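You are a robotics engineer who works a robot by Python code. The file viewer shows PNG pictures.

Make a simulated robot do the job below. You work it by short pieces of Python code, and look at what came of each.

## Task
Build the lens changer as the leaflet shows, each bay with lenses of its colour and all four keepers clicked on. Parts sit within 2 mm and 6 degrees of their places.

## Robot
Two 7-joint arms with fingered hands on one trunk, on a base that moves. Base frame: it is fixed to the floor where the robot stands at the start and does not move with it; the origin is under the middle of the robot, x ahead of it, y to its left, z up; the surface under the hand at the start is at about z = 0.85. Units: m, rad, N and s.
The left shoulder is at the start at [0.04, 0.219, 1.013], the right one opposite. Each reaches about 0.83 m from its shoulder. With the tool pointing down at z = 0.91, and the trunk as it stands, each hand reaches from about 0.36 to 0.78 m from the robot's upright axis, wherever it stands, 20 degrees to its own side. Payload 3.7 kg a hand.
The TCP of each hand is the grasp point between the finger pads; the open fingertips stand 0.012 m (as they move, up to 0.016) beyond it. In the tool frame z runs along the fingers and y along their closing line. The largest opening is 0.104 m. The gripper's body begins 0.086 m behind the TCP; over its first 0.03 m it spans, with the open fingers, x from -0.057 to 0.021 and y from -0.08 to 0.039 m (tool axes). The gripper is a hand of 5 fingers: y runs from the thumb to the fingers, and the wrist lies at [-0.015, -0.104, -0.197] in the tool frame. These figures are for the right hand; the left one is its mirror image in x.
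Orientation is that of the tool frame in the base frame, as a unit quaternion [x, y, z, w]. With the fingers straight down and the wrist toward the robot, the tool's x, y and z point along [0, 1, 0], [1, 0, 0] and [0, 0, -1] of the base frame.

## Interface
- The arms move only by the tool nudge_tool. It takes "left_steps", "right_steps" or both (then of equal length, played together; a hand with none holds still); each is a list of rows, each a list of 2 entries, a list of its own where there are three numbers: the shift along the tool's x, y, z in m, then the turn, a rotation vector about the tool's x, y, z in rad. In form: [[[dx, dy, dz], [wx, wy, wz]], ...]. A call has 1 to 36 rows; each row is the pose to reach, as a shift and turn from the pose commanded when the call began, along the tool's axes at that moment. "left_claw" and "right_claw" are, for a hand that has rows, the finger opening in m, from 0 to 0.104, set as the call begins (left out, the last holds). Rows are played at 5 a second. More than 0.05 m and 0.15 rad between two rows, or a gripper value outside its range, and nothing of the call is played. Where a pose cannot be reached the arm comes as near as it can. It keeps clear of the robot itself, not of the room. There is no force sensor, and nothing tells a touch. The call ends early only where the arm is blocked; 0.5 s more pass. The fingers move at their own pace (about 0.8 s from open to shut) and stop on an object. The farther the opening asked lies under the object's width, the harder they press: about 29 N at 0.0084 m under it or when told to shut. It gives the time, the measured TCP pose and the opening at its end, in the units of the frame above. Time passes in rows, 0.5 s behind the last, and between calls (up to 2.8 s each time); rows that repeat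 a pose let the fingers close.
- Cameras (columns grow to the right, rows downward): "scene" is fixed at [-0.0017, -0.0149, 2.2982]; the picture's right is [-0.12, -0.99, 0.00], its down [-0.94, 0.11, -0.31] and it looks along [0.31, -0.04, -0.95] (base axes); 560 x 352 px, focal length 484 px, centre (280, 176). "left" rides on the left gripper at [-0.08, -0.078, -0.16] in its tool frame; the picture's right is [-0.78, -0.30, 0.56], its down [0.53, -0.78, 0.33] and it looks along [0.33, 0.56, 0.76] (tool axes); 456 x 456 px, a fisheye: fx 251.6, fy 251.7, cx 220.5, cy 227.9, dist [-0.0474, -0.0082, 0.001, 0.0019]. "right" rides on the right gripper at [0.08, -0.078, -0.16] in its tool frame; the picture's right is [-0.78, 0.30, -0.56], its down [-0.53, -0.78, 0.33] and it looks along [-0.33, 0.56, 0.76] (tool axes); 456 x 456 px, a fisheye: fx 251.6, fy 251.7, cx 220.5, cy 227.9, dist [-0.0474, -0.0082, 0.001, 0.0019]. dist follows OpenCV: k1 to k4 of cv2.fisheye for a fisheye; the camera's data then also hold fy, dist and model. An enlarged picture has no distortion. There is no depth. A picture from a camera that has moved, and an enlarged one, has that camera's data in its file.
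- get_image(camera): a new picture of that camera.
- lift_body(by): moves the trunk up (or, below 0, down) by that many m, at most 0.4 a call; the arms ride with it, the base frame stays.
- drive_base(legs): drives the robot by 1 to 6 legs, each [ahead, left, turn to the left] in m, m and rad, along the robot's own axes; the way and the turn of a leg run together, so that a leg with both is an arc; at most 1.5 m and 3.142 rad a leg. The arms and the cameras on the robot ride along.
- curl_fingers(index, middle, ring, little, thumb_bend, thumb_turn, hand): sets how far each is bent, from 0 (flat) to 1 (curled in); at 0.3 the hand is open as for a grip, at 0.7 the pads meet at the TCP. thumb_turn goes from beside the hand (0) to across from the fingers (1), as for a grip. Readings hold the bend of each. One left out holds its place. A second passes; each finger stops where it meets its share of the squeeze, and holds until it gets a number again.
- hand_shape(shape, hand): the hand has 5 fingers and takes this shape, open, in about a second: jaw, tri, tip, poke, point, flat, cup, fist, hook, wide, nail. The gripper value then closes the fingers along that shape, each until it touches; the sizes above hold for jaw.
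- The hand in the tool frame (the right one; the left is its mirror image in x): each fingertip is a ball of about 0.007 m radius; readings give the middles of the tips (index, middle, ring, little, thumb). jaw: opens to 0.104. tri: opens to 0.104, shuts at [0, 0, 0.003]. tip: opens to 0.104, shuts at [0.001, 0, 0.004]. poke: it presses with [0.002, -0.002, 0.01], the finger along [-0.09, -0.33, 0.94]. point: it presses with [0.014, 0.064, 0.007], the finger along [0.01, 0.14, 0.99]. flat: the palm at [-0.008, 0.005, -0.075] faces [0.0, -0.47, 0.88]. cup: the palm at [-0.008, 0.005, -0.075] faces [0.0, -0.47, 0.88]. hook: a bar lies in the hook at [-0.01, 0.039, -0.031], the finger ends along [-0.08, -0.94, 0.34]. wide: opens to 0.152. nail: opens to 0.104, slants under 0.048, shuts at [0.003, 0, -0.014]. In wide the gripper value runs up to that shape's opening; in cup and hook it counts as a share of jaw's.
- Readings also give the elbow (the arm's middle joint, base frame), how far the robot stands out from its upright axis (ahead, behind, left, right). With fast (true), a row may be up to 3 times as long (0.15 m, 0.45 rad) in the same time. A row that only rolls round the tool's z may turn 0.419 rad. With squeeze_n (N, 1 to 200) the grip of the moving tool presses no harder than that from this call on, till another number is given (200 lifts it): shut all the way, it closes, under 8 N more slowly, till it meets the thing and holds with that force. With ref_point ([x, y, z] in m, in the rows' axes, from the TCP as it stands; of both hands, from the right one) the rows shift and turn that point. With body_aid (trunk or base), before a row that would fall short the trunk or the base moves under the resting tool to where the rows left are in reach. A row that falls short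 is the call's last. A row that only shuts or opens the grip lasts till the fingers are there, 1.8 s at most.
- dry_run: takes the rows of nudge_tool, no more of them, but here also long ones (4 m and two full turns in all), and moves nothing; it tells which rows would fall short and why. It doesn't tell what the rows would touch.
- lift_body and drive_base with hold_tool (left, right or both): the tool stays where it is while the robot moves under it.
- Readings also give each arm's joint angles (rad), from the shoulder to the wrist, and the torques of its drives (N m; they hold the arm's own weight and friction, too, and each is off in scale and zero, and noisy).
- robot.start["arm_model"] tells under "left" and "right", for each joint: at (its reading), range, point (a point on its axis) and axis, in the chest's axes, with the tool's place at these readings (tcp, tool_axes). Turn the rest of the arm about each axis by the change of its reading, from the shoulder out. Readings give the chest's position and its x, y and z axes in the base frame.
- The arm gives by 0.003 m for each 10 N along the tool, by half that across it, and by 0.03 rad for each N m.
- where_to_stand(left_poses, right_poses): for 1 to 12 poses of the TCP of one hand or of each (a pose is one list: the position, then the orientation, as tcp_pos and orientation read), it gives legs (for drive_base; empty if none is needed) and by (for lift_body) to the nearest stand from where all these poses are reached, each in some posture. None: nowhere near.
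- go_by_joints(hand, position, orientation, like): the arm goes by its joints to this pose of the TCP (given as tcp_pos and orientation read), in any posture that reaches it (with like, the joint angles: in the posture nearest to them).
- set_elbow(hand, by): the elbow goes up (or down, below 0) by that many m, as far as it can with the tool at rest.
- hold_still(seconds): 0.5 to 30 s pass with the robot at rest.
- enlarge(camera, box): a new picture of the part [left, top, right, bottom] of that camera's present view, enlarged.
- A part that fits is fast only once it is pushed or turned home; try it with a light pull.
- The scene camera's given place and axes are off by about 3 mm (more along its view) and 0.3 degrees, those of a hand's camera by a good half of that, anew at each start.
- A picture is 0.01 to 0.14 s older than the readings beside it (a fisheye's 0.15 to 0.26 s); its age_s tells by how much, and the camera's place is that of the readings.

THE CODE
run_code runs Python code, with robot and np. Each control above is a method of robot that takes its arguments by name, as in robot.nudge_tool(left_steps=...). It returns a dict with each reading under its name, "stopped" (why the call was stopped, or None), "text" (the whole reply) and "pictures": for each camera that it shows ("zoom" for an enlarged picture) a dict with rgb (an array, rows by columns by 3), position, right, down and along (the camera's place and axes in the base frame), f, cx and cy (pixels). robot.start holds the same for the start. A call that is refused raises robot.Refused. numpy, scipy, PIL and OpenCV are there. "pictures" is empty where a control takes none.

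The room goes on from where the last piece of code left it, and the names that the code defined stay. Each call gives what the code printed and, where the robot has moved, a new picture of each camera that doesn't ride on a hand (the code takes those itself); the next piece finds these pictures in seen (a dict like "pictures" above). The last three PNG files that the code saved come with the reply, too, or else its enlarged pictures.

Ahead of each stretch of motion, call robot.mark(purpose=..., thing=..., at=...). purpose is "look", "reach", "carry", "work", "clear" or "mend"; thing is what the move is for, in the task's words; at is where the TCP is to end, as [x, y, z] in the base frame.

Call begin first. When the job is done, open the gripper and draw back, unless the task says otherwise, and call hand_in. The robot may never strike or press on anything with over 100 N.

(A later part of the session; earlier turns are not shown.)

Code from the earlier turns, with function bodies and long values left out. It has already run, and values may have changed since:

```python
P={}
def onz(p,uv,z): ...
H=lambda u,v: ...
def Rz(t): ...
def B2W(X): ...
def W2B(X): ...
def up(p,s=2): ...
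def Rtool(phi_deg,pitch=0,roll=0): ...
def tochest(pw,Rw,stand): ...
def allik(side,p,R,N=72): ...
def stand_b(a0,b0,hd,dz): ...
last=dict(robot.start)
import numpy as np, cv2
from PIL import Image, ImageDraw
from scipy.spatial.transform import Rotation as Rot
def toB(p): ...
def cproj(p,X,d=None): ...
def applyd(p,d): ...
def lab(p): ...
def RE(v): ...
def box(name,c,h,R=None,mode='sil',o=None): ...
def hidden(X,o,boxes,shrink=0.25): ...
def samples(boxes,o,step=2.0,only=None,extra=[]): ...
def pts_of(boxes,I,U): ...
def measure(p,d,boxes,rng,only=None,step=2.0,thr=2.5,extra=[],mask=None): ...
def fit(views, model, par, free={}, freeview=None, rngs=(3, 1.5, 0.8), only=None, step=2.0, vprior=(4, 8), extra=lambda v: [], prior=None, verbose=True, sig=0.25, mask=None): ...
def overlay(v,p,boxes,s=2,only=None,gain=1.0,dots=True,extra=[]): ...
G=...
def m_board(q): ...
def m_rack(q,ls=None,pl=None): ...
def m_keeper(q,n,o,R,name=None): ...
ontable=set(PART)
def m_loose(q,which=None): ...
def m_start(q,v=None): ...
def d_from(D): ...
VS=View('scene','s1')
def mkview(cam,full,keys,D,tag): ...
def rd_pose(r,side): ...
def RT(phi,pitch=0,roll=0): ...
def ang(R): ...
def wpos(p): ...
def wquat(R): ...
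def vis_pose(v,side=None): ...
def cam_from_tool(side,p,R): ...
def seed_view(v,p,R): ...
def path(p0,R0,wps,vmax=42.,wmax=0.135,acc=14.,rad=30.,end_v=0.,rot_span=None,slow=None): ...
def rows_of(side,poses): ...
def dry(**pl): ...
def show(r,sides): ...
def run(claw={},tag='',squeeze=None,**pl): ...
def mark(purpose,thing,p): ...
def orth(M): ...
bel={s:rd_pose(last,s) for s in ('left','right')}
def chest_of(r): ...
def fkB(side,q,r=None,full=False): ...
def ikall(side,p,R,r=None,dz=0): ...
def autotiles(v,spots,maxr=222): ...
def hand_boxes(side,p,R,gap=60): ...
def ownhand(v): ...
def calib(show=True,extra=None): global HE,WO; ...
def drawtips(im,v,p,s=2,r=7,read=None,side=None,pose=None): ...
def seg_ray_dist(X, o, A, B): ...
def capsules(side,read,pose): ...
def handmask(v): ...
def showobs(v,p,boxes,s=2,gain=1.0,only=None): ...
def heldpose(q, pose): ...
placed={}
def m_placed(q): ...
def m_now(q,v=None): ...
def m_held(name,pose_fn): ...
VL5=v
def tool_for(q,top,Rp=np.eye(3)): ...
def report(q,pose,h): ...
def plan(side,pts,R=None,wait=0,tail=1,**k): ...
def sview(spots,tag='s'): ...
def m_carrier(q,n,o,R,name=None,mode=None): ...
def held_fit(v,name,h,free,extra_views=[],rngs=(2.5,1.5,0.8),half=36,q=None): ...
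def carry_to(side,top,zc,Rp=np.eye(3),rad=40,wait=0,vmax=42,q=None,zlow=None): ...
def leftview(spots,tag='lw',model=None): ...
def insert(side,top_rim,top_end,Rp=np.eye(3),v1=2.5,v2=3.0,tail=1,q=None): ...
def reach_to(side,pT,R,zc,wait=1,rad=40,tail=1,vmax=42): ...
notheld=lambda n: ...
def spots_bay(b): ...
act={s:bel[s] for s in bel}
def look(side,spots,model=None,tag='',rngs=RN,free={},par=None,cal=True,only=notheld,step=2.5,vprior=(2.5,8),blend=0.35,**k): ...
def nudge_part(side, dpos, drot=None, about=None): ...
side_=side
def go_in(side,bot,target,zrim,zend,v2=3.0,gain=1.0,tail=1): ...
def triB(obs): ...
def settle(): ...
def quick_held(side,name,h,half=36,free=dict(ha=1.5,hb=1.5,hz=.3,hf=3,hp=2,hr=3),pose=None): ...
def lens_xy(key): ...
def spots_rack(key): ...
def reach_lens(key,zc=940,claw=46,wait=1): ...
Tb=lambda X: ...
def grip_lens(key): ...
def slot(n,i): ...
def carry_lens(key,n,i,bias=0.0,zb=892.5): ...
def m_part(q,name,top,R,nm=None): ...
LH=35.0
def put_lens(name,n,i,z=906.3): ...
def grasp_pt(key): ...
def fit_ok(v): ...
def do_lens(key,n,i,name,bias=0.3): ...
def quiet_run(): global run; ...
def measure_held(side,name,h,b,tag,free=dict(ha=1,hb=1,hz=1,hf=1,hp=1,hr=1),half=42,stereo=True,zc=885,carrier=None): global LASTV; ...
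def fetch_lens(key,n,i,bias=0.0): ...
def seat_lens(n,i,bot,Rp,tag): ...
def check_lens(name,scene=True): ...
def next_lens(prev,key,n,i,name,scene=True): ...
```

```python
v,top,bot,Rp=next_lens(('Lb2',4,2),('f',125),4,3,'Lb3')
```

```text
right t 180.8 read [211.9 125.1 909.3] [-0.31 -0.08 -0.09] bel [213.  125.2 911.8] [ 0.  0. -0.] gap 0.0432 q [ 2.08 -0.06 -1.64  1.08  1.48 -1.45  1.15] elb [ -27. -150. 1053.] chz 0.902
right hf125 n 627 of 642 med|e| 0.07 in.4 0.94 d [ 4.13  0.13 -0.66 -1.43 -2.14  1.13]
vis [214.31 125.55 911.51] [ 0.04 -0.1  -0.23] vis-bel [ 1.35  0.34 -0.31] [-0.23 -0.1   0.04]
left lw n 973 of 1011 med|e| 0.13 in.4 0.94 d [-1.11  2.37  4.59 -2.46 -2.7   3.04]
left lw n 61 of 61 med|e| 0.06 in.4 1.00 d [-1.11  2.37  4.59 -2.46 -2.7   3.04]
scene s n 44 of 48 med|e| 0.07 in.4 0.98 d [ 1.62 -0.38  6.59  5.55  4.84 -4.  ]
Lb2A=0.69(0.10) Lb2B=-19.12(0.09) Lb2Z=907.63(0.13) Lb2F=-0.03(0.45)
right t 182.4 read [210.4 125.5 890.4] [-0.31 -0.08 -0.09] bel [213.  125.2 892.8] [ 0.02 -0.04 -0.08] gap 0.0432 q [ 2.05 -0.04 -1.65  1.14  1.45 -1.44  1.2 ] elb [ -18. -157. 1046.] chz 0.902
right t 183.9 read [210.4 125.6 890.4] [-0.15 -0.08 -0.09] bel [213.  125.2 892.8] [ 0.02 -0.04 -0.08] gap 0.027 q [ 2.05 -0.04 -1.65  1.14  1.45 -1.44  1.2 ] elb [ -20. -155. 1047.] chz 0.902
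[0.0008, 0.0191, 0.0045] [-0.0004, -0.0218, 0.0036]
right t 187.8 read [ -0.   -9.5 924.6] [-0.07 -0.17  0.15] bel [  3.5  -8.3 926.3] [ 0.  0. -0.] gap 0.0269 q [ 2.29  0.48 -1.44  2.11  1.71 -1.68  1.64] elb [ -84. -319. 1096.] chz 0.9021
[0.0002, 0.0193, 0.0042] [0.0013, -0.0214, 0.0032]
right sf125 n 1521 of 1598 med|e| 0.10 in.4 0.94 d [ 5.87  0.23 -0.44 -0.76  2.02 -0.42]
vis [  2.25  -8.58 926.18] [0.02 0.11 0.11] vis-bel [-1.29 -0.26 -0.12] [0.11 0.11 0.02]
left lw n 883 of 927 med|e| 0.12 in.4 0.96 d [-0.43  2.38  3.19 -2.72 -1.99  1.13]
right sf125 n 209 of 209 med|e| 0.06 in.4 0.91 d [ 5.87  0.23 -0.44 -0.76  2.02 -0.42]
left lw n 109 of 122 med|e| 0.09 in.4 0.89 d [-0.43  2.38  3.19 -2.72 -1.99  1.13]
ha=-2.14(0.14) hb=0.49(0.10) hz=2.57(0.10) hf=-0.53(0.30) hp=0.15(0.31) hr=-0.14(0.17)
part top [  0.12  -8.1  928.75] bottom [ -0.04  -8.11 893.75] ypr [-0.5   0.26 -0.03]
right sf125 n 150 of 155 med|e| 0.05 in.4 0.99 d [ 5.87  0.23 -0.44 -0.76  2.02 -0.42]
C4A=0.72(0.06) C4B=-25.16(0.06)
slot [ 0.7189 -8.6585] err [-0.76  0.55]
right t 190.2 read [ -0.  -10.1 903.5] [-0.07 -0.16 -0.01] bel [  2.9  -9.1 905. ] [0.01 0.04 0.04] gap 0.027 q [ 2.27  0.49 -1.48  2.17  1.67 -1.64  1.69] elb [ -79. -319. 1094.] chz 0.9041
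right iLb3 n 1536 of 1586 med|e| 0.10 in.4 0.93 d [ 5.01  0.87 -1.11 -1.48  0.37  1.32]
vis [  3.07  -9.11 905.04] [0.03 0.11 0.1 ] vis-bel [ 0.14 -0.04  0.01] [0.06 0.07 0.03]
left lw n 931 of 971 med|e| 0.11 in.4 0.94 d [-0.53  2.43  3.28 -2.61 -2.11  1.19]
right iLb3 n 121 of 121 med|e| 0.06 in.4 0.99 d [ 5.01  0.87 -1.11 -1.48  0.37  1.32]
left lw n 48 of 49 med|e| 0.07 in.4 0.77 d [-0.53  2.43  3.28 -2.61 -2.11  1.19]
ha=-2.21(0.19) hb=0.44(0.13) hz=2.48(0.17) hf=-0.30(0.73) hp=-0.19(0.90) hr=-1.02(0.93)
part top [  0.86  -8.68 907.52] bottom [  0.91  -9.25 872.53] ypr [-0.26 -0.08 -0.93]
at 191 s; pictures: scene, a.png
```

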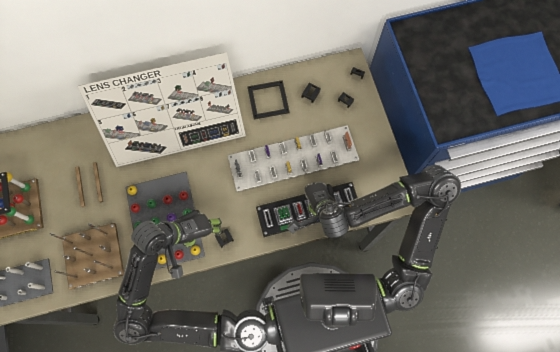

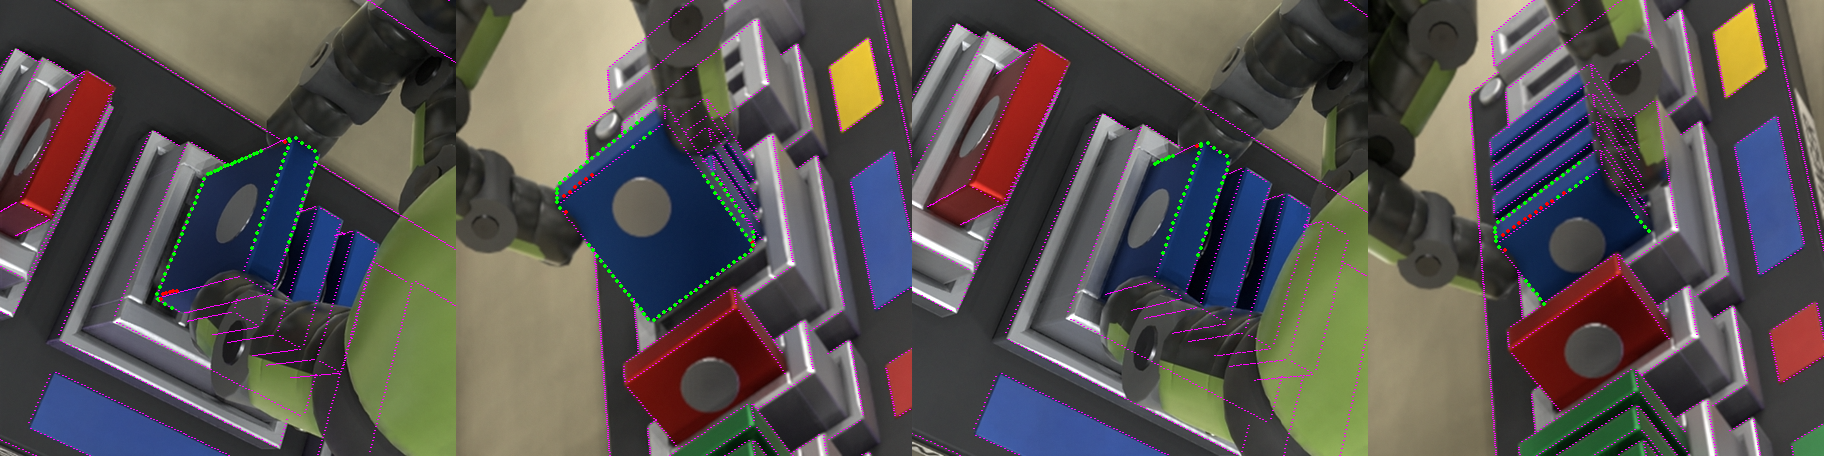

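```python
v,top,bot,Rp=next_lens(('Lb3',4,3),('f',-25),2,0,'Ly0')
```

```text
right t 195.1 read [210.5 -24.  910. ] [-0.07 -0.17  0.15] bel [213.  -24.8 911.8] [-0.  0.  0.] gap 0.0446 q [ 2.06  0.39 -1.6   1.48  1.44 -1.46  1.1 ] elb [ -35. -290. 1045.] chz 0.9037
right hf-25 n 892 of 918 med|e| 0.09 in.4 0.91 d [ 3.07  1.44 -0.64 -2.39 -1.33  1.69]
vis [212.27 -23.66 912.06] [ 0.06 -0.01  0.1 ] vis-bel [-0.69  1.13  0.24] [ 0.1  -0.01  0.06]
left lw n 962 of 992 med|e| 0.12 in.4 0.94 d [-1.91  2.05  3.32 -1.25 -2.07  1.56]
left lw n 60 of 60 med|e| 0.05 in.4 0.98 d [-1.91  2.05  3.32 -1.25 -2.07  1.56]
scene s n 42 of 45 med|e| 0.07 in.4 0.93 d [ 1.62 -0.38  6.59  5.55  4.84 -4.  ]
Lb3A=0.43(0.10) Lb3B=-8.56(0.09) Lb3Z=907.63(0.12) Lb3F=0.16(0.47)
right t 196.7 read [212.  -26.  889.9] [-0.07 -0.01  0.16] bel [213.  -24.8 892.8] [ 0.02 -0.    0.03] gap 0.0446 q [ 2.03  0.41 -1.61  1.52  1.4  -1.44  1.13] elb [ -31. -294. 1035.] chz 0.9026
right t 198.4 read [212.1 -25.5 890.8] [-0.07 -0.17  0.15] bel [213.  -24.8 892.8] [ 0.02 -0.    0.03] gap 0.0252 q [ 2.03  0.41 -1.61  1.52  1.4  -1.44  1.13] elb [ -33. -296. 1038.] chz 0.9026
[0.0006, 0.0175, 0.0046] [0.0, -0.0222, 0.0031]
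right t 202.1 read [  0.7 -91.2 924.9] [-0.07 -0.17  0.15] bel [  2.5 -90.2 926.3] [-0.  0.  0.] gap 0.0251 q [ 2.28  0.77 -1.43  2.22  1.72 -1.69  1.47] elb [-120. -396. 1064.] chz 0.9033
[0.0006, 0.0175, 0.0046] [0.0, -0.0222, 0.0031]
right sf-25 n 1659 of 1736 med|e| 0.11 in.4 0.96 d [ 4.25  0.39 -0.32  0.03 -0.95  1.17]
vis [  3.8  -90.21 926.75] [0.04 0.05 0.13] vis-bel [ 1.3  -0.01  0.45] [0.13 0.05 0.04]
left lw n 821 of 867 med|e| 0.12 in.4 0.95 d [-1.11  1.81  3.21 -2.53 -2.9   1.56]
right sf-25 n 199 of 202 med|e| 0.06 in.4 0.96 d [ 4.25  0.39 -0.32  0.03 -0.95  1.17]
left lw n 91 of 101 med|e| 0.05 in.4 1.00 d [-1.11  1.81  3.21 -2.53 -2.9   1.56]
ha=-3.02(0.15) hb=-0.35(0.08) hz=3.09(0.09) hf=0.42(0.29) hp=0.05(0.31) hr=-0.90(0.14)
part top [  0.78 -90.57 929.84] bottom [  0.73 -91.04 894.85] ypr [ 0.46  0.1  -0.77]
right sf-25 n 188 of 191 med|e| 0.10 in.4 0.99 d [ 4.25  0.39 -0.32  0.03 -0.95  1.17]
C2A=-0.11(0.05) C2B=-85.16(0.06)
slot [ -0.1125 -90.6605] err [ 0.84 -0.38]
right t 204.5 read [  0.1 -91.1 901.7] [-0.15 -0.17  0.15] bel [  3.  -89.9 904.5] [0.01 0.02 0.04] gap 0.0251 q [ 2.26  0.78 -1.47  2.29  1.68 -1.65  1.52] elb [-118. -399. 1056.] chz 0.9032
right iLy0 n 1655 of 1733 med|e| 0.12 in.4 0.97 d [ 3.84  0.98 -0.59  0.55  0.66 -0.25]
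vis [  2.06 -90.42 904.22] [0.03 0.01 0.13] vis-bel [-0.99 -0.56 -0.28] [ 0.09 -0.    0.02]
left lw n 826 of 870 med|e| 0.12 in.4 0.95 d [-1.06  1.84  3.21 -2.62 -2.7   1.56]
right iLy0 n 112 of 112 med|e| 0.06 in.4 1.00 d [ 3.84  0.98 -0.59  0.55  0.66 -0.25]
left lw n 44 of 47 med|e| 0.02 in.4 0.84 d [-1.06  1.84  3.21 -2.62 -2.7   1.56]
ha=-2.87(0.17) hb=-0.38(0.10) hz=3.42(0.14) hf=0.56(0.59) hp=-0.42(0.72) hr=-0.93(0.80)
part top [ -0.81 -90.81 907.64] bottom [ -0.55 -91.29 872.64] ypr [ 0.59 -0.41 -0.8 ]
at 205 s; pictures: scene, a.png
```

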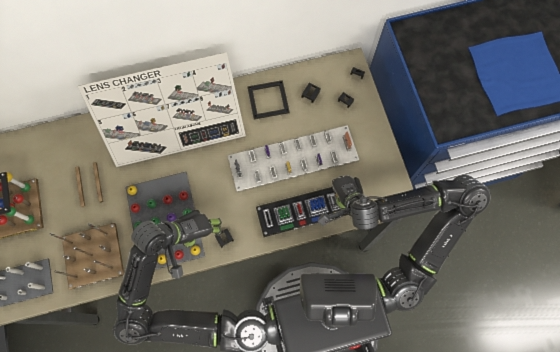

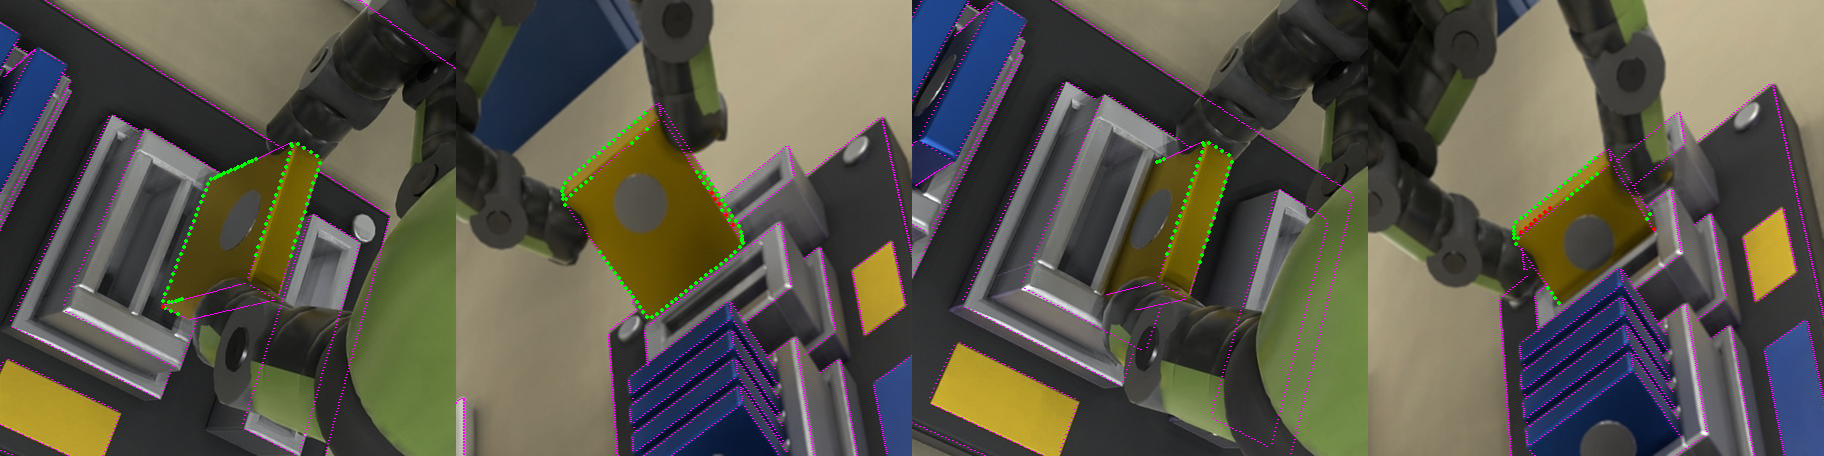

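```python
v,top,bot,Rp=next_lens(('Ly0',2,0),('n',25),2,1,'Ly1')
```

```text
right t 209.1 read [140.4  23.5 908.5] [-0.07 -0.17  0.15] bel [143.   25.2 911.8] [-0.  0.  0.] gap 0.0438 q [ 2.12  0.33 -1.58  1.67  1.48 -1.54  1.34] elb [ -38. -273. 1064.] chz 0.9032
right hn25 n 359 of 380 med|e| 0.06 in.4 0.97 d [ 3.93 -0.08 -1.26 -2.48 -1.19 -2.3 ]
vis [142.56  24.92 911.51] [-0.05 -0.09  0.06] vis-bel [-0.4  -0.29 -0.31] [ 0.06 -0.09 -0.05]
left lw n 698 of 725 med|e| 0.15 in.4 0.95 d [-0.83  1.97  4.96 -1.48 -1.16  2.48]
left lw n 61 of 61 med|e| 0.03 in.4 1.00 d [-0.83  1.97  4.96 -1.48 -1.16  2.48]
scene s n 61 of 61 med|e| 0.11 in.4 0.98 d [ 1.62 -0.38  6.59  5.55  4.84 -4.  ]
Ly0A=-0.75(0.08) Ly0B=-90.45(0.09) Ly0Z=907.70(0.11) Ly0F=-0.04(0.40)
right t 210.7 read [142.3  25.7 890.3] [-0.07 -0.17  0.15] bel [143.   25.2 892.8] [-0.02 -0.03  0.02] gap 0.0438 q [ 2.11  0.34 -1.61  1.7   1.46 -1.51  1.37] elb [ -40. -272. 1060.] chz 0.9034
right t 212.2 read [142.2  25.6 890.4] [-0.07 -0.17  0.15] bel [143.   25.2 892.8] [-0.02 -0.03  0.02] gap 0.0238 q [ 2.11  0.34 -1.61  1.7   1.46 -1.51  1.37] elb [ -40. -272. 1060.] chz 0.9034
[0.0009, 0.0171, 0.0047] [-0.0003, -0.0233, 0.0024]
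right t 215.2 read [  0.7 -78.7 924.2] [-0.07 -0.16 -0.01] bel [  2.7 -79.4 926.3] [ 0.  0. -0.] gap 0.0227 q [ 2.29  0.73 -1.44  2.22  1.72 -1.68  1.5 ] elb [-118. -383. 1070.] chz 0.9026
[-0.0002, 0.0169, 0.0033] [0.0003, -0.022, 0.0027]
right sn25 n 1613 of 1673 med|e| 0.12 in.4 0.95 d [ 5.59 -0.39 -1.7   0.12 -0.79  0.07]
vis [  2.2  -79.06 925.57] [0.04 0.06 0.12] vis-bel [-0.49  0.3  -0.73] [0.12 0.06 0.04]
left lw n 797 of 846 med|e| 0.13 in.4 0.94 d [-1.65  2.11  2.3  -0.95 -2.37  2.06]
right sn25 n 198 of 201 med|e| 0.04 in.4 0.98 d [ 5.59 -0.39 -1.7   0.12 -0.79  0.07]
left lw n 74 of 97 med|e| 0.07 in.4 0.89 d [-1.65  2.11  2.3  -0.95 -2.37  2.06]
ha=-3.32(0.21) hb=-0.85(0.08) hz=2.11(0.10) hf=-0.64(0.32) hp=0.51(0.42) hr=-0.56(0.14)
part top [ -1.12 -79.92 927.68] bottom [ -1.47 -80.18 892.69] ypr [-0.6   0.57 -0.44]
right sn25 n 151 of 153 med|e| 0.11 in.4 0.98 d [ 5.59 -0.39 -1.7   0.12 -0.79  0.07]
C2A=-0.09(0.07) C2B=-85.15(0.06)
slot [ -0.0921 -79.6528] err [-1.38 -0.53]
right t 217.6 read [  2.2 -78.9 903.6] [-0.07 -0.17  0.15] bel [  3.4 -78.6 905.5] [0.01 0.02 0.04] gap 0.0238 q [ 2.25  0.74 -1.46  2.26  1.68 -1.66  1.54] elb [-107. -388. 1061.] chz 0.9026
right iLy1 n 1645 of 1701 med|e| 0.13 in.4 0.96 d [ 4.43 -0.29 -1.26 -0.85  0.71  0.96]
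vis [  4.1  -78.59 905.7 ] [0.05 0.07 0.12] vis-bel [ 0.66 -0.    0.22] [0.08 0.05 0.04]
left lw n 811 of 854 med|e| 0.13 in.4 0.95 d [-1.73  2.02  2.47 -0.33 -2.65  1.96]
right iLy1 n 107 of 107 med|e| 0.03 in.4 1.00 d [ 4.43 -0.29 -1.26 -0.85  0.71  0.96]
left lw n 41 of 43 med|e| 0.03 in.4 0.80 d [-1.73  2.02  2.47 -0.33 -2.65  1.96]
ha=-4.05(0.26) hb=-1.19(0.10) hz=2.22(0.14) hf=1.20(0.66) hp=-0.25(0.83) hr=-1.12(0.80)
part top [  0.06 -79.79 907.93] bottom [  0.19 -80.39 872.93] ypr [ 1.25 -0.18 -1.  ]
at 218 s; pictures: scene, a.png
```

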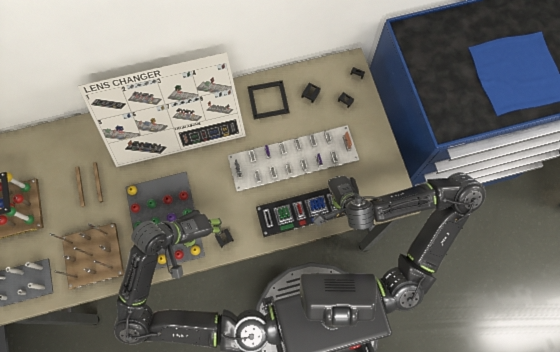

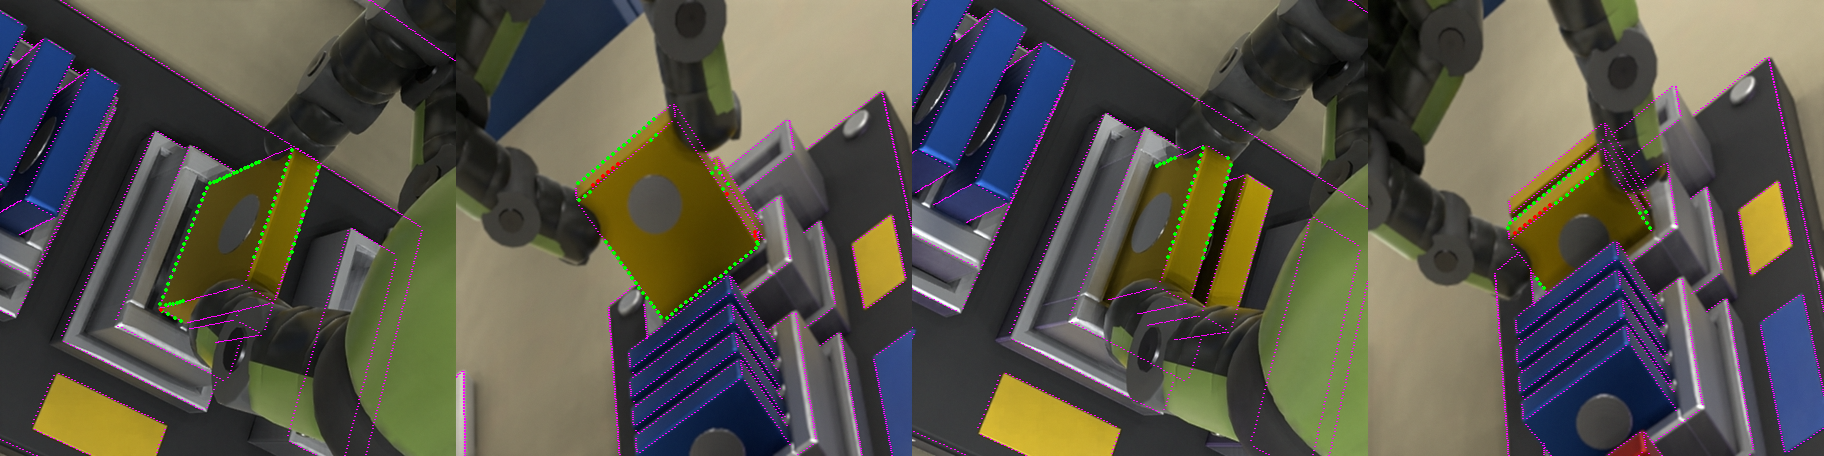

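```python
def bright(p,g=2.2,s=2):
    im=(255*(p['rgb']/255.)**(1/g)).astype(np.uint8); return Image.fromarray(cv2.resize(im,None,fx=s,fy=s,interpolation=cv2.INTER_CUBIC))
vl=LASTV[1][0]; vr=LASTV[0]
bright(vl.around([G['K3a'],G['K3b'],866],28,14)).save('a.png')
side_(bright(vr.around([G['K4a'],G['K4b'],866],30,14),s=1),bright(VL5.tiles[0],s=1).crop((0,0,1,1)),bright(P['L_keep'],s=1),bright(P['R_keep'],s=1)).save('b.png')
p=robot.enlarge(camera='scene',box=[168,98,204,122])['pictures']['zoom']; p2=robot.enlarge(camera='scene',box=[122,136,170,162])['pictures']['zoom']
side_(bright(p,1.5,1),bright(p2,1.5,1)).resize((1680,528),Image.LANCZOS).save('c.png')
```

```text
at 218 s; pictures: a.png, b.png, c.png
```

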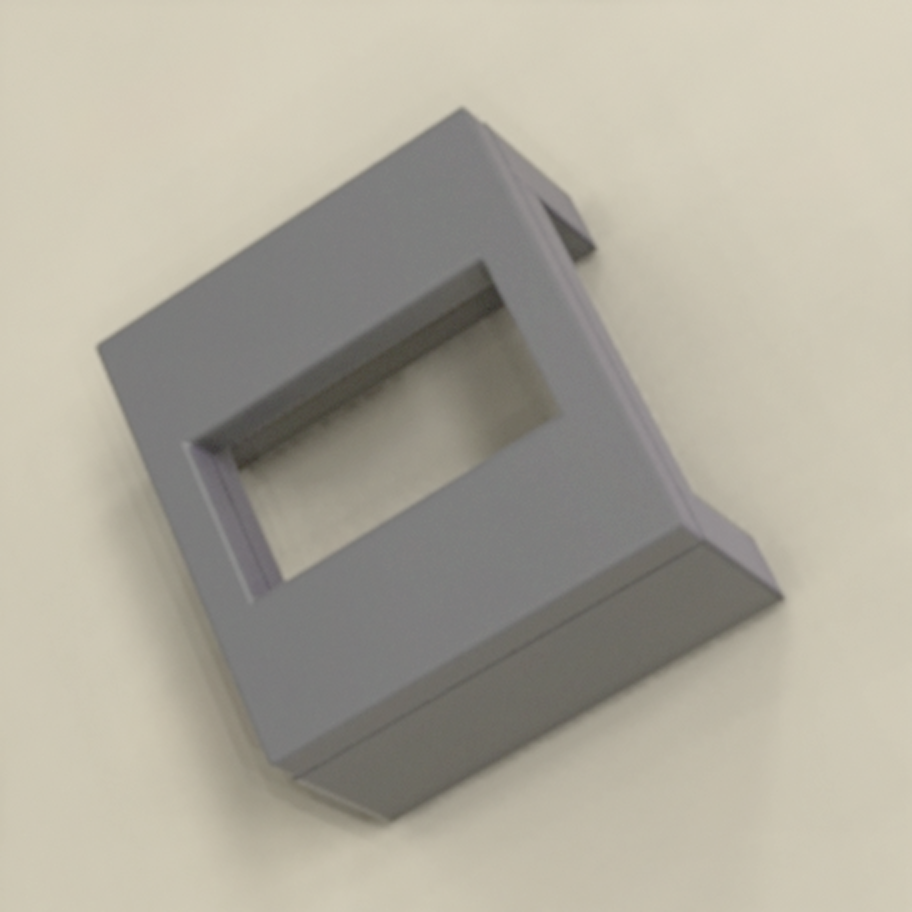

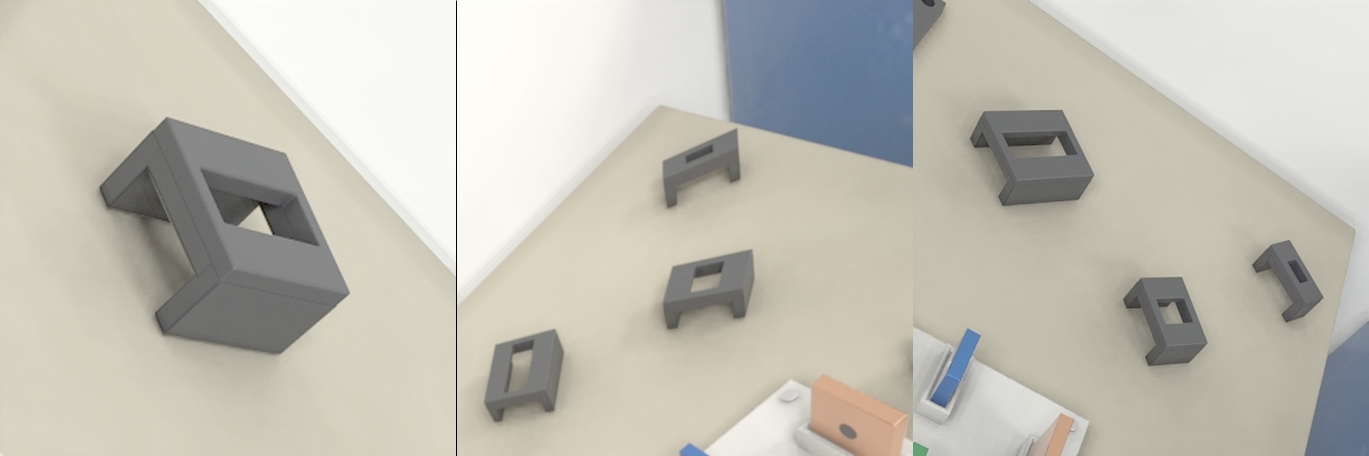

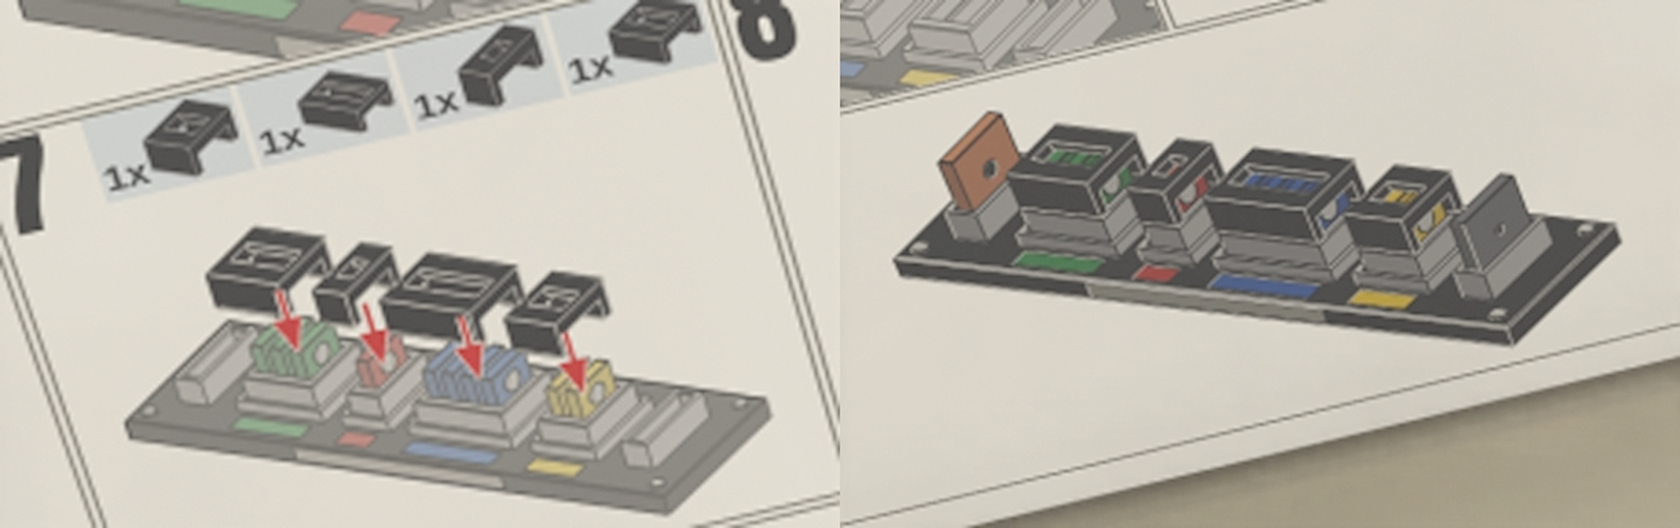

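```python
def marg3(side,t,stand,emin=0.95):
    n,a,b,z,f=t[:5]; p,R=tochest(B2W([a/1000,b/1000,z]),Rtool(f,*t[5:]),stand)
    o=allik(side,p,R,36); m=[min(x[0],x[1][3]-0.55) for x in o if x[1][5]<0 and x[1][1]<np.pi/2 and x[2][2]+1.0117+stand[3]>emin]
    return max(m) if m else -9
TK=[('K4',376,-116,.874,45),('K2',321,-219.5,.874,38.5),('K1',405.6,-287.3,.874,50.5),('K1r',405.6,-287.3,.874,50.5,0,-15),('b30',0,30,.905,0),('b30r',0,30,.905,0,0,-15),('b-25',0,-25,.905,0),('b-85',0,-85,.905,0),('b-85h',0,-85,.96,0),('b128',0,128,.915,0)]
TLs=[('gray',175,178,.905,0),('b-128',0,-128,.915,0)]
print([t[0] for t in TK+TLs], W2B(last['chest position']))
for a0,b0,hd in [(-310,0,0),(-290,0,0),(-290,-40,0),(-270,-40,0),(-250,-40,0),(-250,-70,5),(-270,-70,10),(-250,-40,10),(-230,-40,0)]:
    for dz in (-.05,-.11):
        s_=stand_b(a0,b0,hd,dz); print(a0,b0,hd,dz,np.round([marg3('right',t,s_) for t in TK],2),np.round([marg3('left',t,s_) for t in TLs],2))
```

```text
['K4', 'K2', 'K1', 'K1r', 'b30', 'b30r', 'b-25', 'b-85', 'b-85h', 'b128', 'gray', 'b-128'] [-0.3398  0.0319  0.9026]
-310 0 0 -0.05 [ 0.07  0.59 -9.   -0.12  0.33  0.41  0.19  0.07  0.19  0.3 ] [0.54 0.29]
-310 0 0 -0.11 [-0.19  0.48 -9.   -9.    0.45  0.37  0.32  0.21  0.36  0.34] [0.65 0.32]
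-290 0 0 -0.05 [ 0.29  0.71 -9.    0.17  0.29  0.41  0.15  0.02  0.15  0.29] [0.46 0.28]
-290 0 0 -0.11 [ 0.14  0.61 -9.   -0.01  0.42  0.38  0.28  0.17  0.32  0.33] [0.58 0.32]
-290 -40 0 -0.05 [ 0.26  0.74 -9.    0.25  0.41  0.29  0.25  0.1   0.23  0.17] [0.46 0.4 ]
-290 -40 0 -0.11 [ 0.1   0.64 -9.    0.09  0.43  0.34  0.38  0.24  0.34  0.21] [0.57 0.44]
-270 -40 0 -0.05 [ 0.43  0.85 -0.09  0.42  0.38  0.28  0.22  0.06  0.19  0.16] [0.39 0.38]
-270 -40 0 -0.11 [ 0.31  0.75 -9.    0.3   0.44  0.33  0.34  0.2   0.32  0.2 ] [0.5  0.41]
-250 -40 0 -0.05 [0.58 0.9  0.18 0.56 0.35 0.26 0.19 0.03 0.16 0.14] [0.32 0.36]
-250 -40 0 -0.11 [ 0.47  0.81 -0.    0.46  0.45  0.3   0.32  0.17  0.33  0.19] [0.44 0.38]
-250 -70 5 -0.05 [0.67 0.89 0.4  0.71 0.37 0.22 0.24 0.07 0.19 0.1 ] [0.39 0.38]
-250 -70 5 -0.11 [0.57 0.81 0.27 0.61 0.41 0.28 0.36 0.21 0.3  0.15] [0.51 0.41]
-270 -70 10 -0.05 [0.67 0.84 0.38 0.69 0.4  0.29 0.22 0.05 0.18 0.18] [0.54 0.38]
-270 -70 10 -0.11 [0.57 0.76 0.24 0.59 0.39 0.3  0.35 0.19 0.27 0.21] [0.65 0.42]
-250 -40 10 -0.05 [ 0.81  0.82  0.48  0.78  0.28  0.35  0.11 -0.05  0.09  0.24] [0.46 0.28]
-250 -40 10 -0.11 [0.71 0.73 0.36 0.68 0.34 0.31 0.25 0.11 0.21 0.29] [0.57 0.34]
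-230 -40 0 -0.05 [ 0.7   0.91  0.37  0.69  0.33  0.24  0.16 -0.    0.13  0.13] [0.25 0.34]
-230 -40 0 -0.11 [0.6  0.83 0.23 0.59 0.41 0.3  0.29 0.15 0.31 0.19] [0.38 0.36]
at 218 s; pictures: none, as the robot has not moved
```

```python
def ok_robot(side,t,stand):
    n,a,b,z,f=t[:5]; p,R=tochest(B2W([a/1000,b/1000,z]),Rtool(f,*t[5:]),stand); cp,cR=chest_of(last)
    ps=[float(v) for v in np.r_[cp+cR@p,Rot.from_matrix(cR@R).as_quat()]]
    r=robot.where_to_stand(**{side+'_poses':[ps]}); return r['text'].replace('\n',' ')
for st in [(-270,-45,10,-.10),(-290,-45,10,-.10)]:
    s_=stand_b(*st); print(st)
    for t in TK: print('  ',t[0],round(marg3('right',t,s_),2),ok_robot('right',t,s_))
    for t in TLs: print('  ',t[0],round(marg3('left',t,s_),2),ok_robot('left',t,s_))
p=vl.tile([[-340+i*330,32+j*300,150] for i in(-1,1) for j in(-1,1)],pad=0); im=up(p); d=ImageDraw.Draw(im); c=vl.cam_(p)
for z,col in((100,(255,0,0)),(200,(0,255,255))):
    X=[[-340+r*np.cos(t),32+r*np.sin(t),z] for r in(250,300) for t in np.linspace(0,6.28,120)]
    for u in (cproj(c,np.array(X))+.5)*2: d.ellipse([u[0]-1,u[1]-1,u[0]+1,u[1]+1],fill=col)
im.save('a.png')
cs=applyd(toB(P['S_right']),VS.d)
for uv in [(290,520),(305,543),(335,530)]: print(onz(cs,H(*uv),0).round(0))
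```

```text
(-270, -45, 10, -0.1)
   K4 0.61 legs: [[0.075, 0.0, 0.0]] by: 0.0
   K2 0.77 legs: [] by: 0.0
   K1 0.22 legs: [[0.075, -0.075, 0.0]] by: 0.0
   K1r 0.59 legs: [[0.075, 0.0, 0.0]] by: 0.0
   b30 0.41 legs: [] by: 0.0
   b30r 0.31 legs: [] by: 0.0
   b-25 0.26 legs: [] by: 0.0
   b-85 0.11 legs: [] by: 0.0
   b-85h 0.27 legs: [] by: 0.0
   b128 0.28 legs: [] by: 0.0
   gray 0.62 legs: [] by: 0.0
   b-128 0.35 legs: [] by: 0.0
(-290, -45, 10, -0.1)
   K4 0.47 legs: [[0.075, 0.0, 0.0]] by: 0.0
   K2 0.82 legs: [] by: 0.0
   K1 -0.02 legs: [[0.075, -0.075, 0.0]] by: 0.1
   K1r 0.45 legs: [[0.075, 0.0, 0.0]] by: 0.0
   b30 0.44 legs: [] by: 0.0
   b30r 0.32 legs: [] by: 0.0
   b-25 0.28 legs: [] by: 0.0
   b-85 0.14 legs: [] by: 0.0
   b-85h 0.29 legs: [] by: 0.0
   b128 0.3 legs: [] by: 0.0
   gray 0.69 legs: [] by: 0.0
   b-128 0.35 legs: [] by: 0.1
[ -44. -287.    0.]
[ -73. -296.    0.]
[ -68. -334.    0.]
at 218 s; pictures: scene, a.png
```

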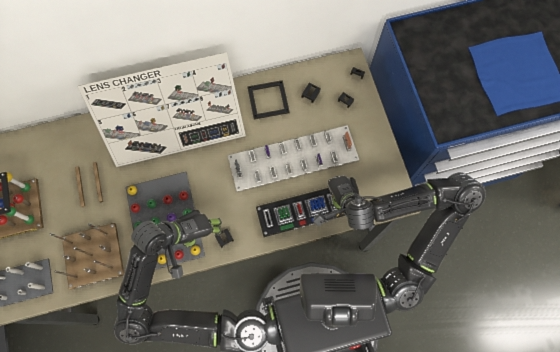

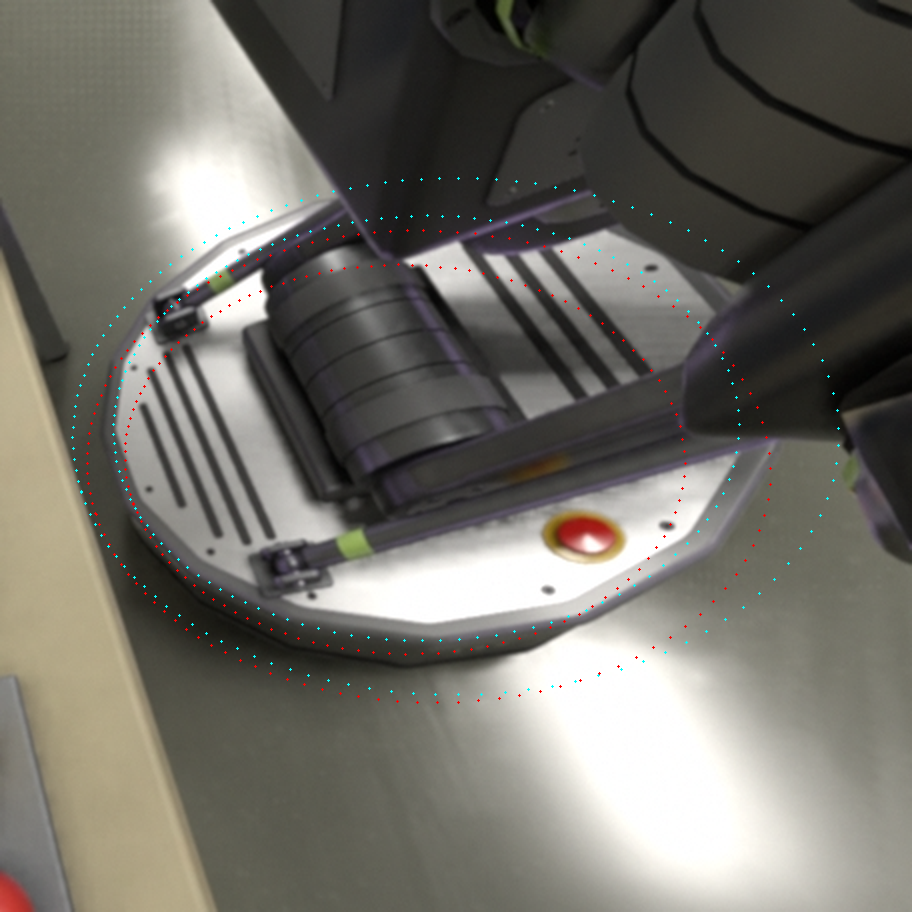

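```python
put_lens('Ly1',2,1,907.8)
bel['left']=vis_pose(vl)[0],RT(-75)
R_=RT(G['K3f']); pgK=np.array([G['K3a'],G['K3b'],G['zt']+G['kh']-3.0])+2.0*R_[:,1]
mark('reach','three-slot keeper',pgK)
p0=bel['right'][0]
plR=plan('right',[[p0[0],p0[1],955],[110,-255,965]],RT(66),wait=1,rad=30,rot_span=(1,2),tail=0)
plL=plan('left',[[pgK[0],pgK[1],940],pgK+[0,0,24]],R_,wait=1,rad=35,vmax=14,tail=0)
n=max(len(plR),len(plL)); plL=plL+[plL[-1]]*(n-len(plL)); plR=plR+[plR[-1]]*(n-len(plR))
d=dry(left=plL+[(pgK,R_)],right=plR+[plR[-1]]); assert d['text'].startswith('every')
r=run(left=plL,right=plR,claw={'right':44},tag='L hover K3'); settle()
src=open('lib.py').read().replace("step=2.0,thr=2.5,extra","step=2.0,thr=None,extra").replace("    o=p['position']+d[:3]; I,U,A=samples(boxes,o,step,only,extra)\n    if len(I)==0: return None","    thr=THR[0]; o=p['position']+d[:3]; I,U,A=samples(boxes,o,step,only,extra)\n    if len(I)==0: return None").replace("np.clip(g1[good]/8,0.3,1)","np.clip(g1[good]/(3*thr),0.3,1)")
open('lib.py','w').write(src); THR=[2.5]; exec(src[src.index('def measure('):src.index('def fit(')])
G.update(kwa=8.0,kwb=3.75,ka=21.95,kb=9.0)
def m_keeper(q,n,o,R,name=None):
    hb=q['kb']+(n-1)*q['pitch']/2; nm=name or 'K%d'%n; full=(nm=='held' or nm in FULL)
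    return [box(nm,[0,0,q['kh']-q['ktop']/2],[q['ka'],hb,q['ktop']/2],R,'all!b!v' if full else 'sil',o),box(nm+'win',[0,0,q['kh']+0.01],[q['kwa'],q['kwb']+(n-1)*q['pitch']/2,0],R,'flat',o)]+[box(nm+'leg',[s*(q['ka']-q['kleg']/2),0,q['kh']/2],[q['kleg']/2,hb,q['kh']/2],R,'sil!t',o) for s in(1,-1)]
FULL=set()
v=look('left',[([0,110,885],45),([0,30,885],45),([150,170,880],50),([140,50,880],55),([-22,270,866],32)],tag='l20')
vS=sview([([G['K3a'],G['K3b'],866],30)])
THR[0]=1.2; FULL={'K3'}
fit([v,vl],m_now,G,free=dict(K3a=.5,K3b=.5,K3f=.5,kwa=.5,kwb=.5,ka=.2,kb=.2,kh=.4,kleg=.3),freeview=[],only=lambda x:x.startswith('K3'),rngs=(1.2,.7),step=1.5,mask=handmask); THR[0]=2.5
drawtips(showobs(v,v.tiles[-1],m_now(G),gain=1.8),v,v.tiles[-1]).save('a.png')
vr=look('right',[([0,-100,885],45),([0,0,885],45),([0,90,885],45),([150,-170,880],55),([140,-75,880],45)],tag='r30')
overlay(vr,vr.full,m_now(G),1).save('b.png')
```

```text
dry: every row is in reach
left fingertips at the last pose, as now bent (base frame): [[0.289, 0.085, 0.869], [0.306, 0.092, 0.869], [0.303, 0.139, 0.928], [0.313, 0.145, 0.935], [0.268, 0.159, 0.87]]
right fingertips at the last pose, as now bent (base frame): [[0.49, -0.359, 0.96], [0.494, -0.38, 1.022], [0.508, -0.387, 1.029], [0.519, -0.392, 1.035], [0.48, -0.398, 0.961]]
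left t 222.9 read [-23.  265.9 898. ] [-75.11   0.02  -0.11] bel [-21.3 267.8 898.4] [-75.04   0.     0.  ] gap 0.0634 q [ 1.74  1.3  -1.04  2.07  2.23 -1.53 -0.34] elb [-198.  551.  932.] chz 0.9045
right t 222.9 read [ 107.1 -255.5  964.2] [65.61  0.06 -0.36] bel [ 110. -255.  965.] [66.  0.  0.] gap 0.043 q [ 1.95  1.02 -1.25  1.43  2.08 -1.69 -0.5 ] elb [-134. -447.  980.] chz 0.9045
left l20 n 1417 of 1496 med|e| 0.14 in.4 0.90 d [-1.91  1.65  3.58 -0.6  -2.49  1.18]
vis [-22.87 266.48 898.93] [-75.06  -0.02  -0.13] vis-bel [-1.53 -1.28  0.51] [-0.05  0.12 -0.03]
left l20 n 207 of 210 med|e| 0.06 in.4 0.99 d [-1.91  1.65  3.58 -0.6  -2.49  1.18]
left lw n 489 of 494 med|e| 0.04 in.4 0.99 d [-1.73  2.02  2.47 -0.33 -2.65  1.96]
K3a=-21.78(0.06) K3b=269.72(0.05) K3f=-75.05(0.09) kwa=8.13(0.04) kwb=4.36(0.06) ka=21.80(0.04) kb=8.93(0.03) kh=23.74(0.13) kleg=6.01(0.13)
right r30 n 2523 of 2586 med|e| 0.12 in.4 0.98 d [ 2.19  3.02 -1.87  2.46 -3.73  1.08]
vis [ 107.91 -253.32  965.03] [65.75 -0.21 -0.43] vis-bel [-2.09  1.68  0.03] [ 0.01 -0.48 -0.26]
at 223 s; pictures: scene, a.png, b.png
```

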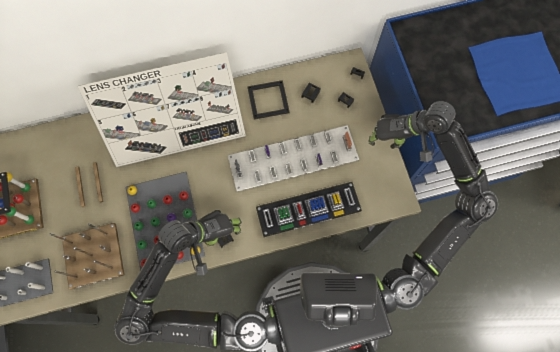

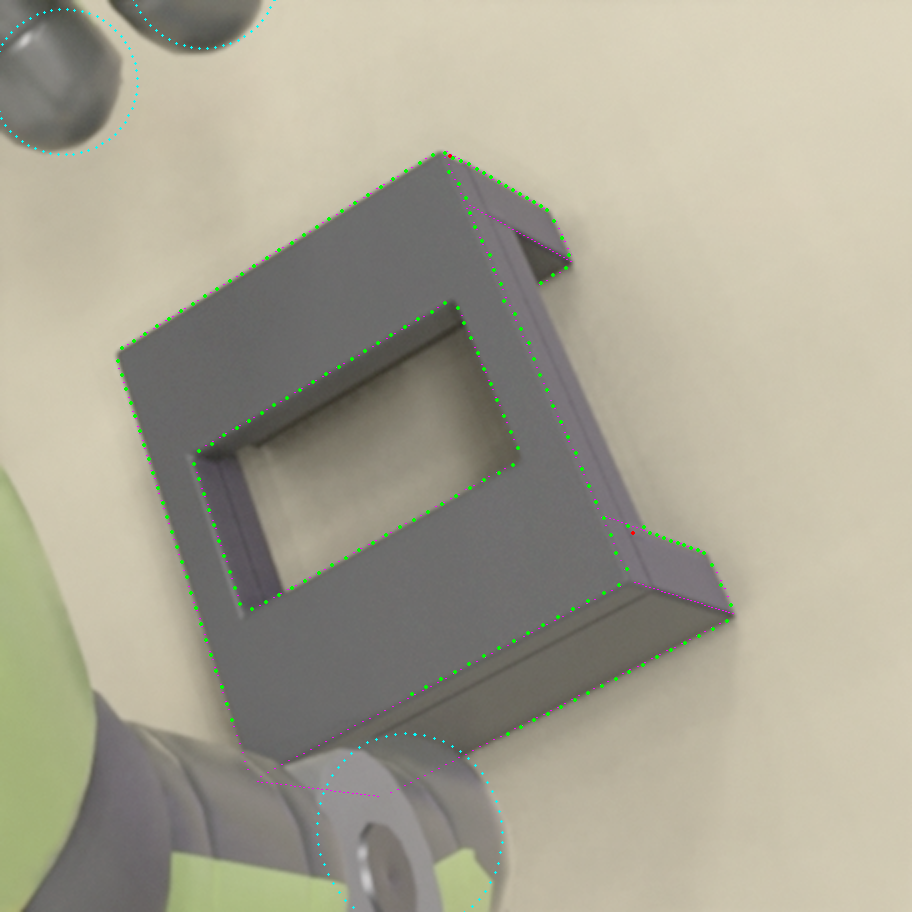

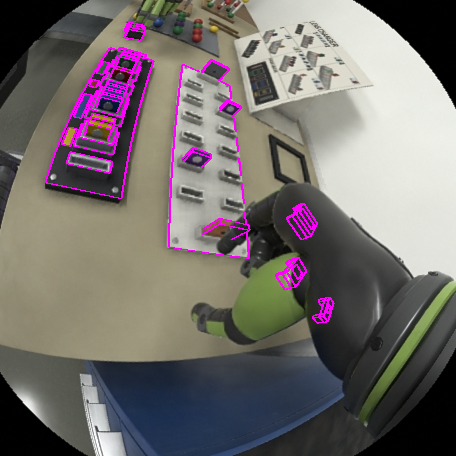

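```python
vS=sview([([0,G['b%d'%n],895],33) for n in (3,1,4,2)]); vS.others=[]
vr.around([0,-85,897],26,16); vr.around([0,-25,897],30,16); vr.around([0,30,897],24,16); vr.around([0,79,897],28,16)
LN=[n for n in placed if n[0]=='L']
fit([vS,vr],m_now,G,free={n+k:s for n in LN for k,s in zip('ABZ',(.7,.7,1.5))},freeview=[],only=lambda x:x[0]=='L' and x in LN,rngs=(1.2,.7),step=1.5,mask=handmask,verbose=False)
for n in LN: print(n,[round(G[n+k],2) for k in 'ABZ'])
up(vS.around([0,0,890],[40,135],15)).save('a.png')
pgK=np.array([G['K3a'],G['K3b'],G['zt']+G['kh']-3.0])+2.0*R_[:,1]
r=run(left=plan('left',[pgK],vmax=9,acc=6,tail=0),tag='L at K3')
r=run(left=[bel['left']],claw={'left':0},squeeze=22,tag='L grip K3'); print(r['left_fingertips'])
ontable.discard('K3'); FULL=set(); KH=G['kh']
G.update(ha=-2,hb=0,hz=3,hf=0,hp=0,hr=0)
v=look('left',[([0,110,885],45),([0,30,885],45),([150,170,880],50),([140,50,880],55)],tag='l21',model=m_held('K3',vis_pose))
G['hz']=G['zt']+KH-act['left'][0][2]
THR[0]=1.2; pt,mh=held_fit(v,'K3',KH,dict(ha=2,hb=2,hz=.5,hf=3,hp=1,hr=1),half=34); THR[0]=2.5
drawtips(showobs(v,pt,mh(G,v),gain=1.8),v,pt).save('b.png')
```

```text
Lg0 [-0.73, 67.73, 907.78]
Lg1 [-0.18, 78.46, 907.81]
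Lg2 [-0.65, 89.48, 907.75]
Lr0 [-0.36, 29.94, 907.67]
Lb0 [0.37, -41.09, 907.68]
Lb1 [0.76, -30.2, 907.74]
Lb2 [0.71, -19.17, 907.71]
Lb3 [0.44, -8.62, 907.69]
Ly0 [-0.61, -90.5, 907.71]
Ly1 [0.1, -79.89, 907.86]
left t 224.7 read [-21.8 267.7 873.2] [-75.11   0.02  -0.11] bel [-21.3 267.8 874.7] [-75.05  -0.01  -0.05] gap 0.0634 q [ 1.67  1.34 -1.06  2.11  2.2  -1.48 -0.38] elb [-212.  554.  924.] chz 0.9045
left t 226.2 read [-21.8 267.7 873.3] [-75.11   0.02  -0.11] bel [-21.3 267.8 874.7] [-75.05  -0.01  -0.05] gap 0.0382 q [ 1.67  1.34 -1.06  2.11  2.2  -1.48 -0.38] elb [-212.  554.  924.] chz 0.9045
[[-0.0085, 0.0243, 0.0039], [0.0088, 0.0244, 0.0029], [0.0251, -0.007, -0.0571], [0.0359, -0.0077, -0.0647], [0.0005, -0.0292, 0.0022]]
left l21 n 1420 of 1477 med|e| 0.16 in.4 0.86 d [-2.28  1.88  4.49  0.25 -4.09  1.99]
vis [-20.   268.36 874.97] [-75.07   0.01  -0.09] vis-bel [1.26 0.57 0.23] [ 0.    0.04 -0.03]
left l21 n 185 of 191 med|e| 0.04 in.4 0.98 d [-2.28  1.88  4.49  0.25 -4.09  1.99]
ha=-3.81(0.15) hb=-1.02(0.15) hz=2.90(0.29) hf=-0.56(0.22) hp=-0.05(0.30) hr=-0.00(0.33)
part top [-21.96 271.78 877.87] bottom [-21.99 271.76 854.13] ypr [-75.64  -0.04  -0.09]
at 226 s; pictures: scene, a.png, b.png
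```

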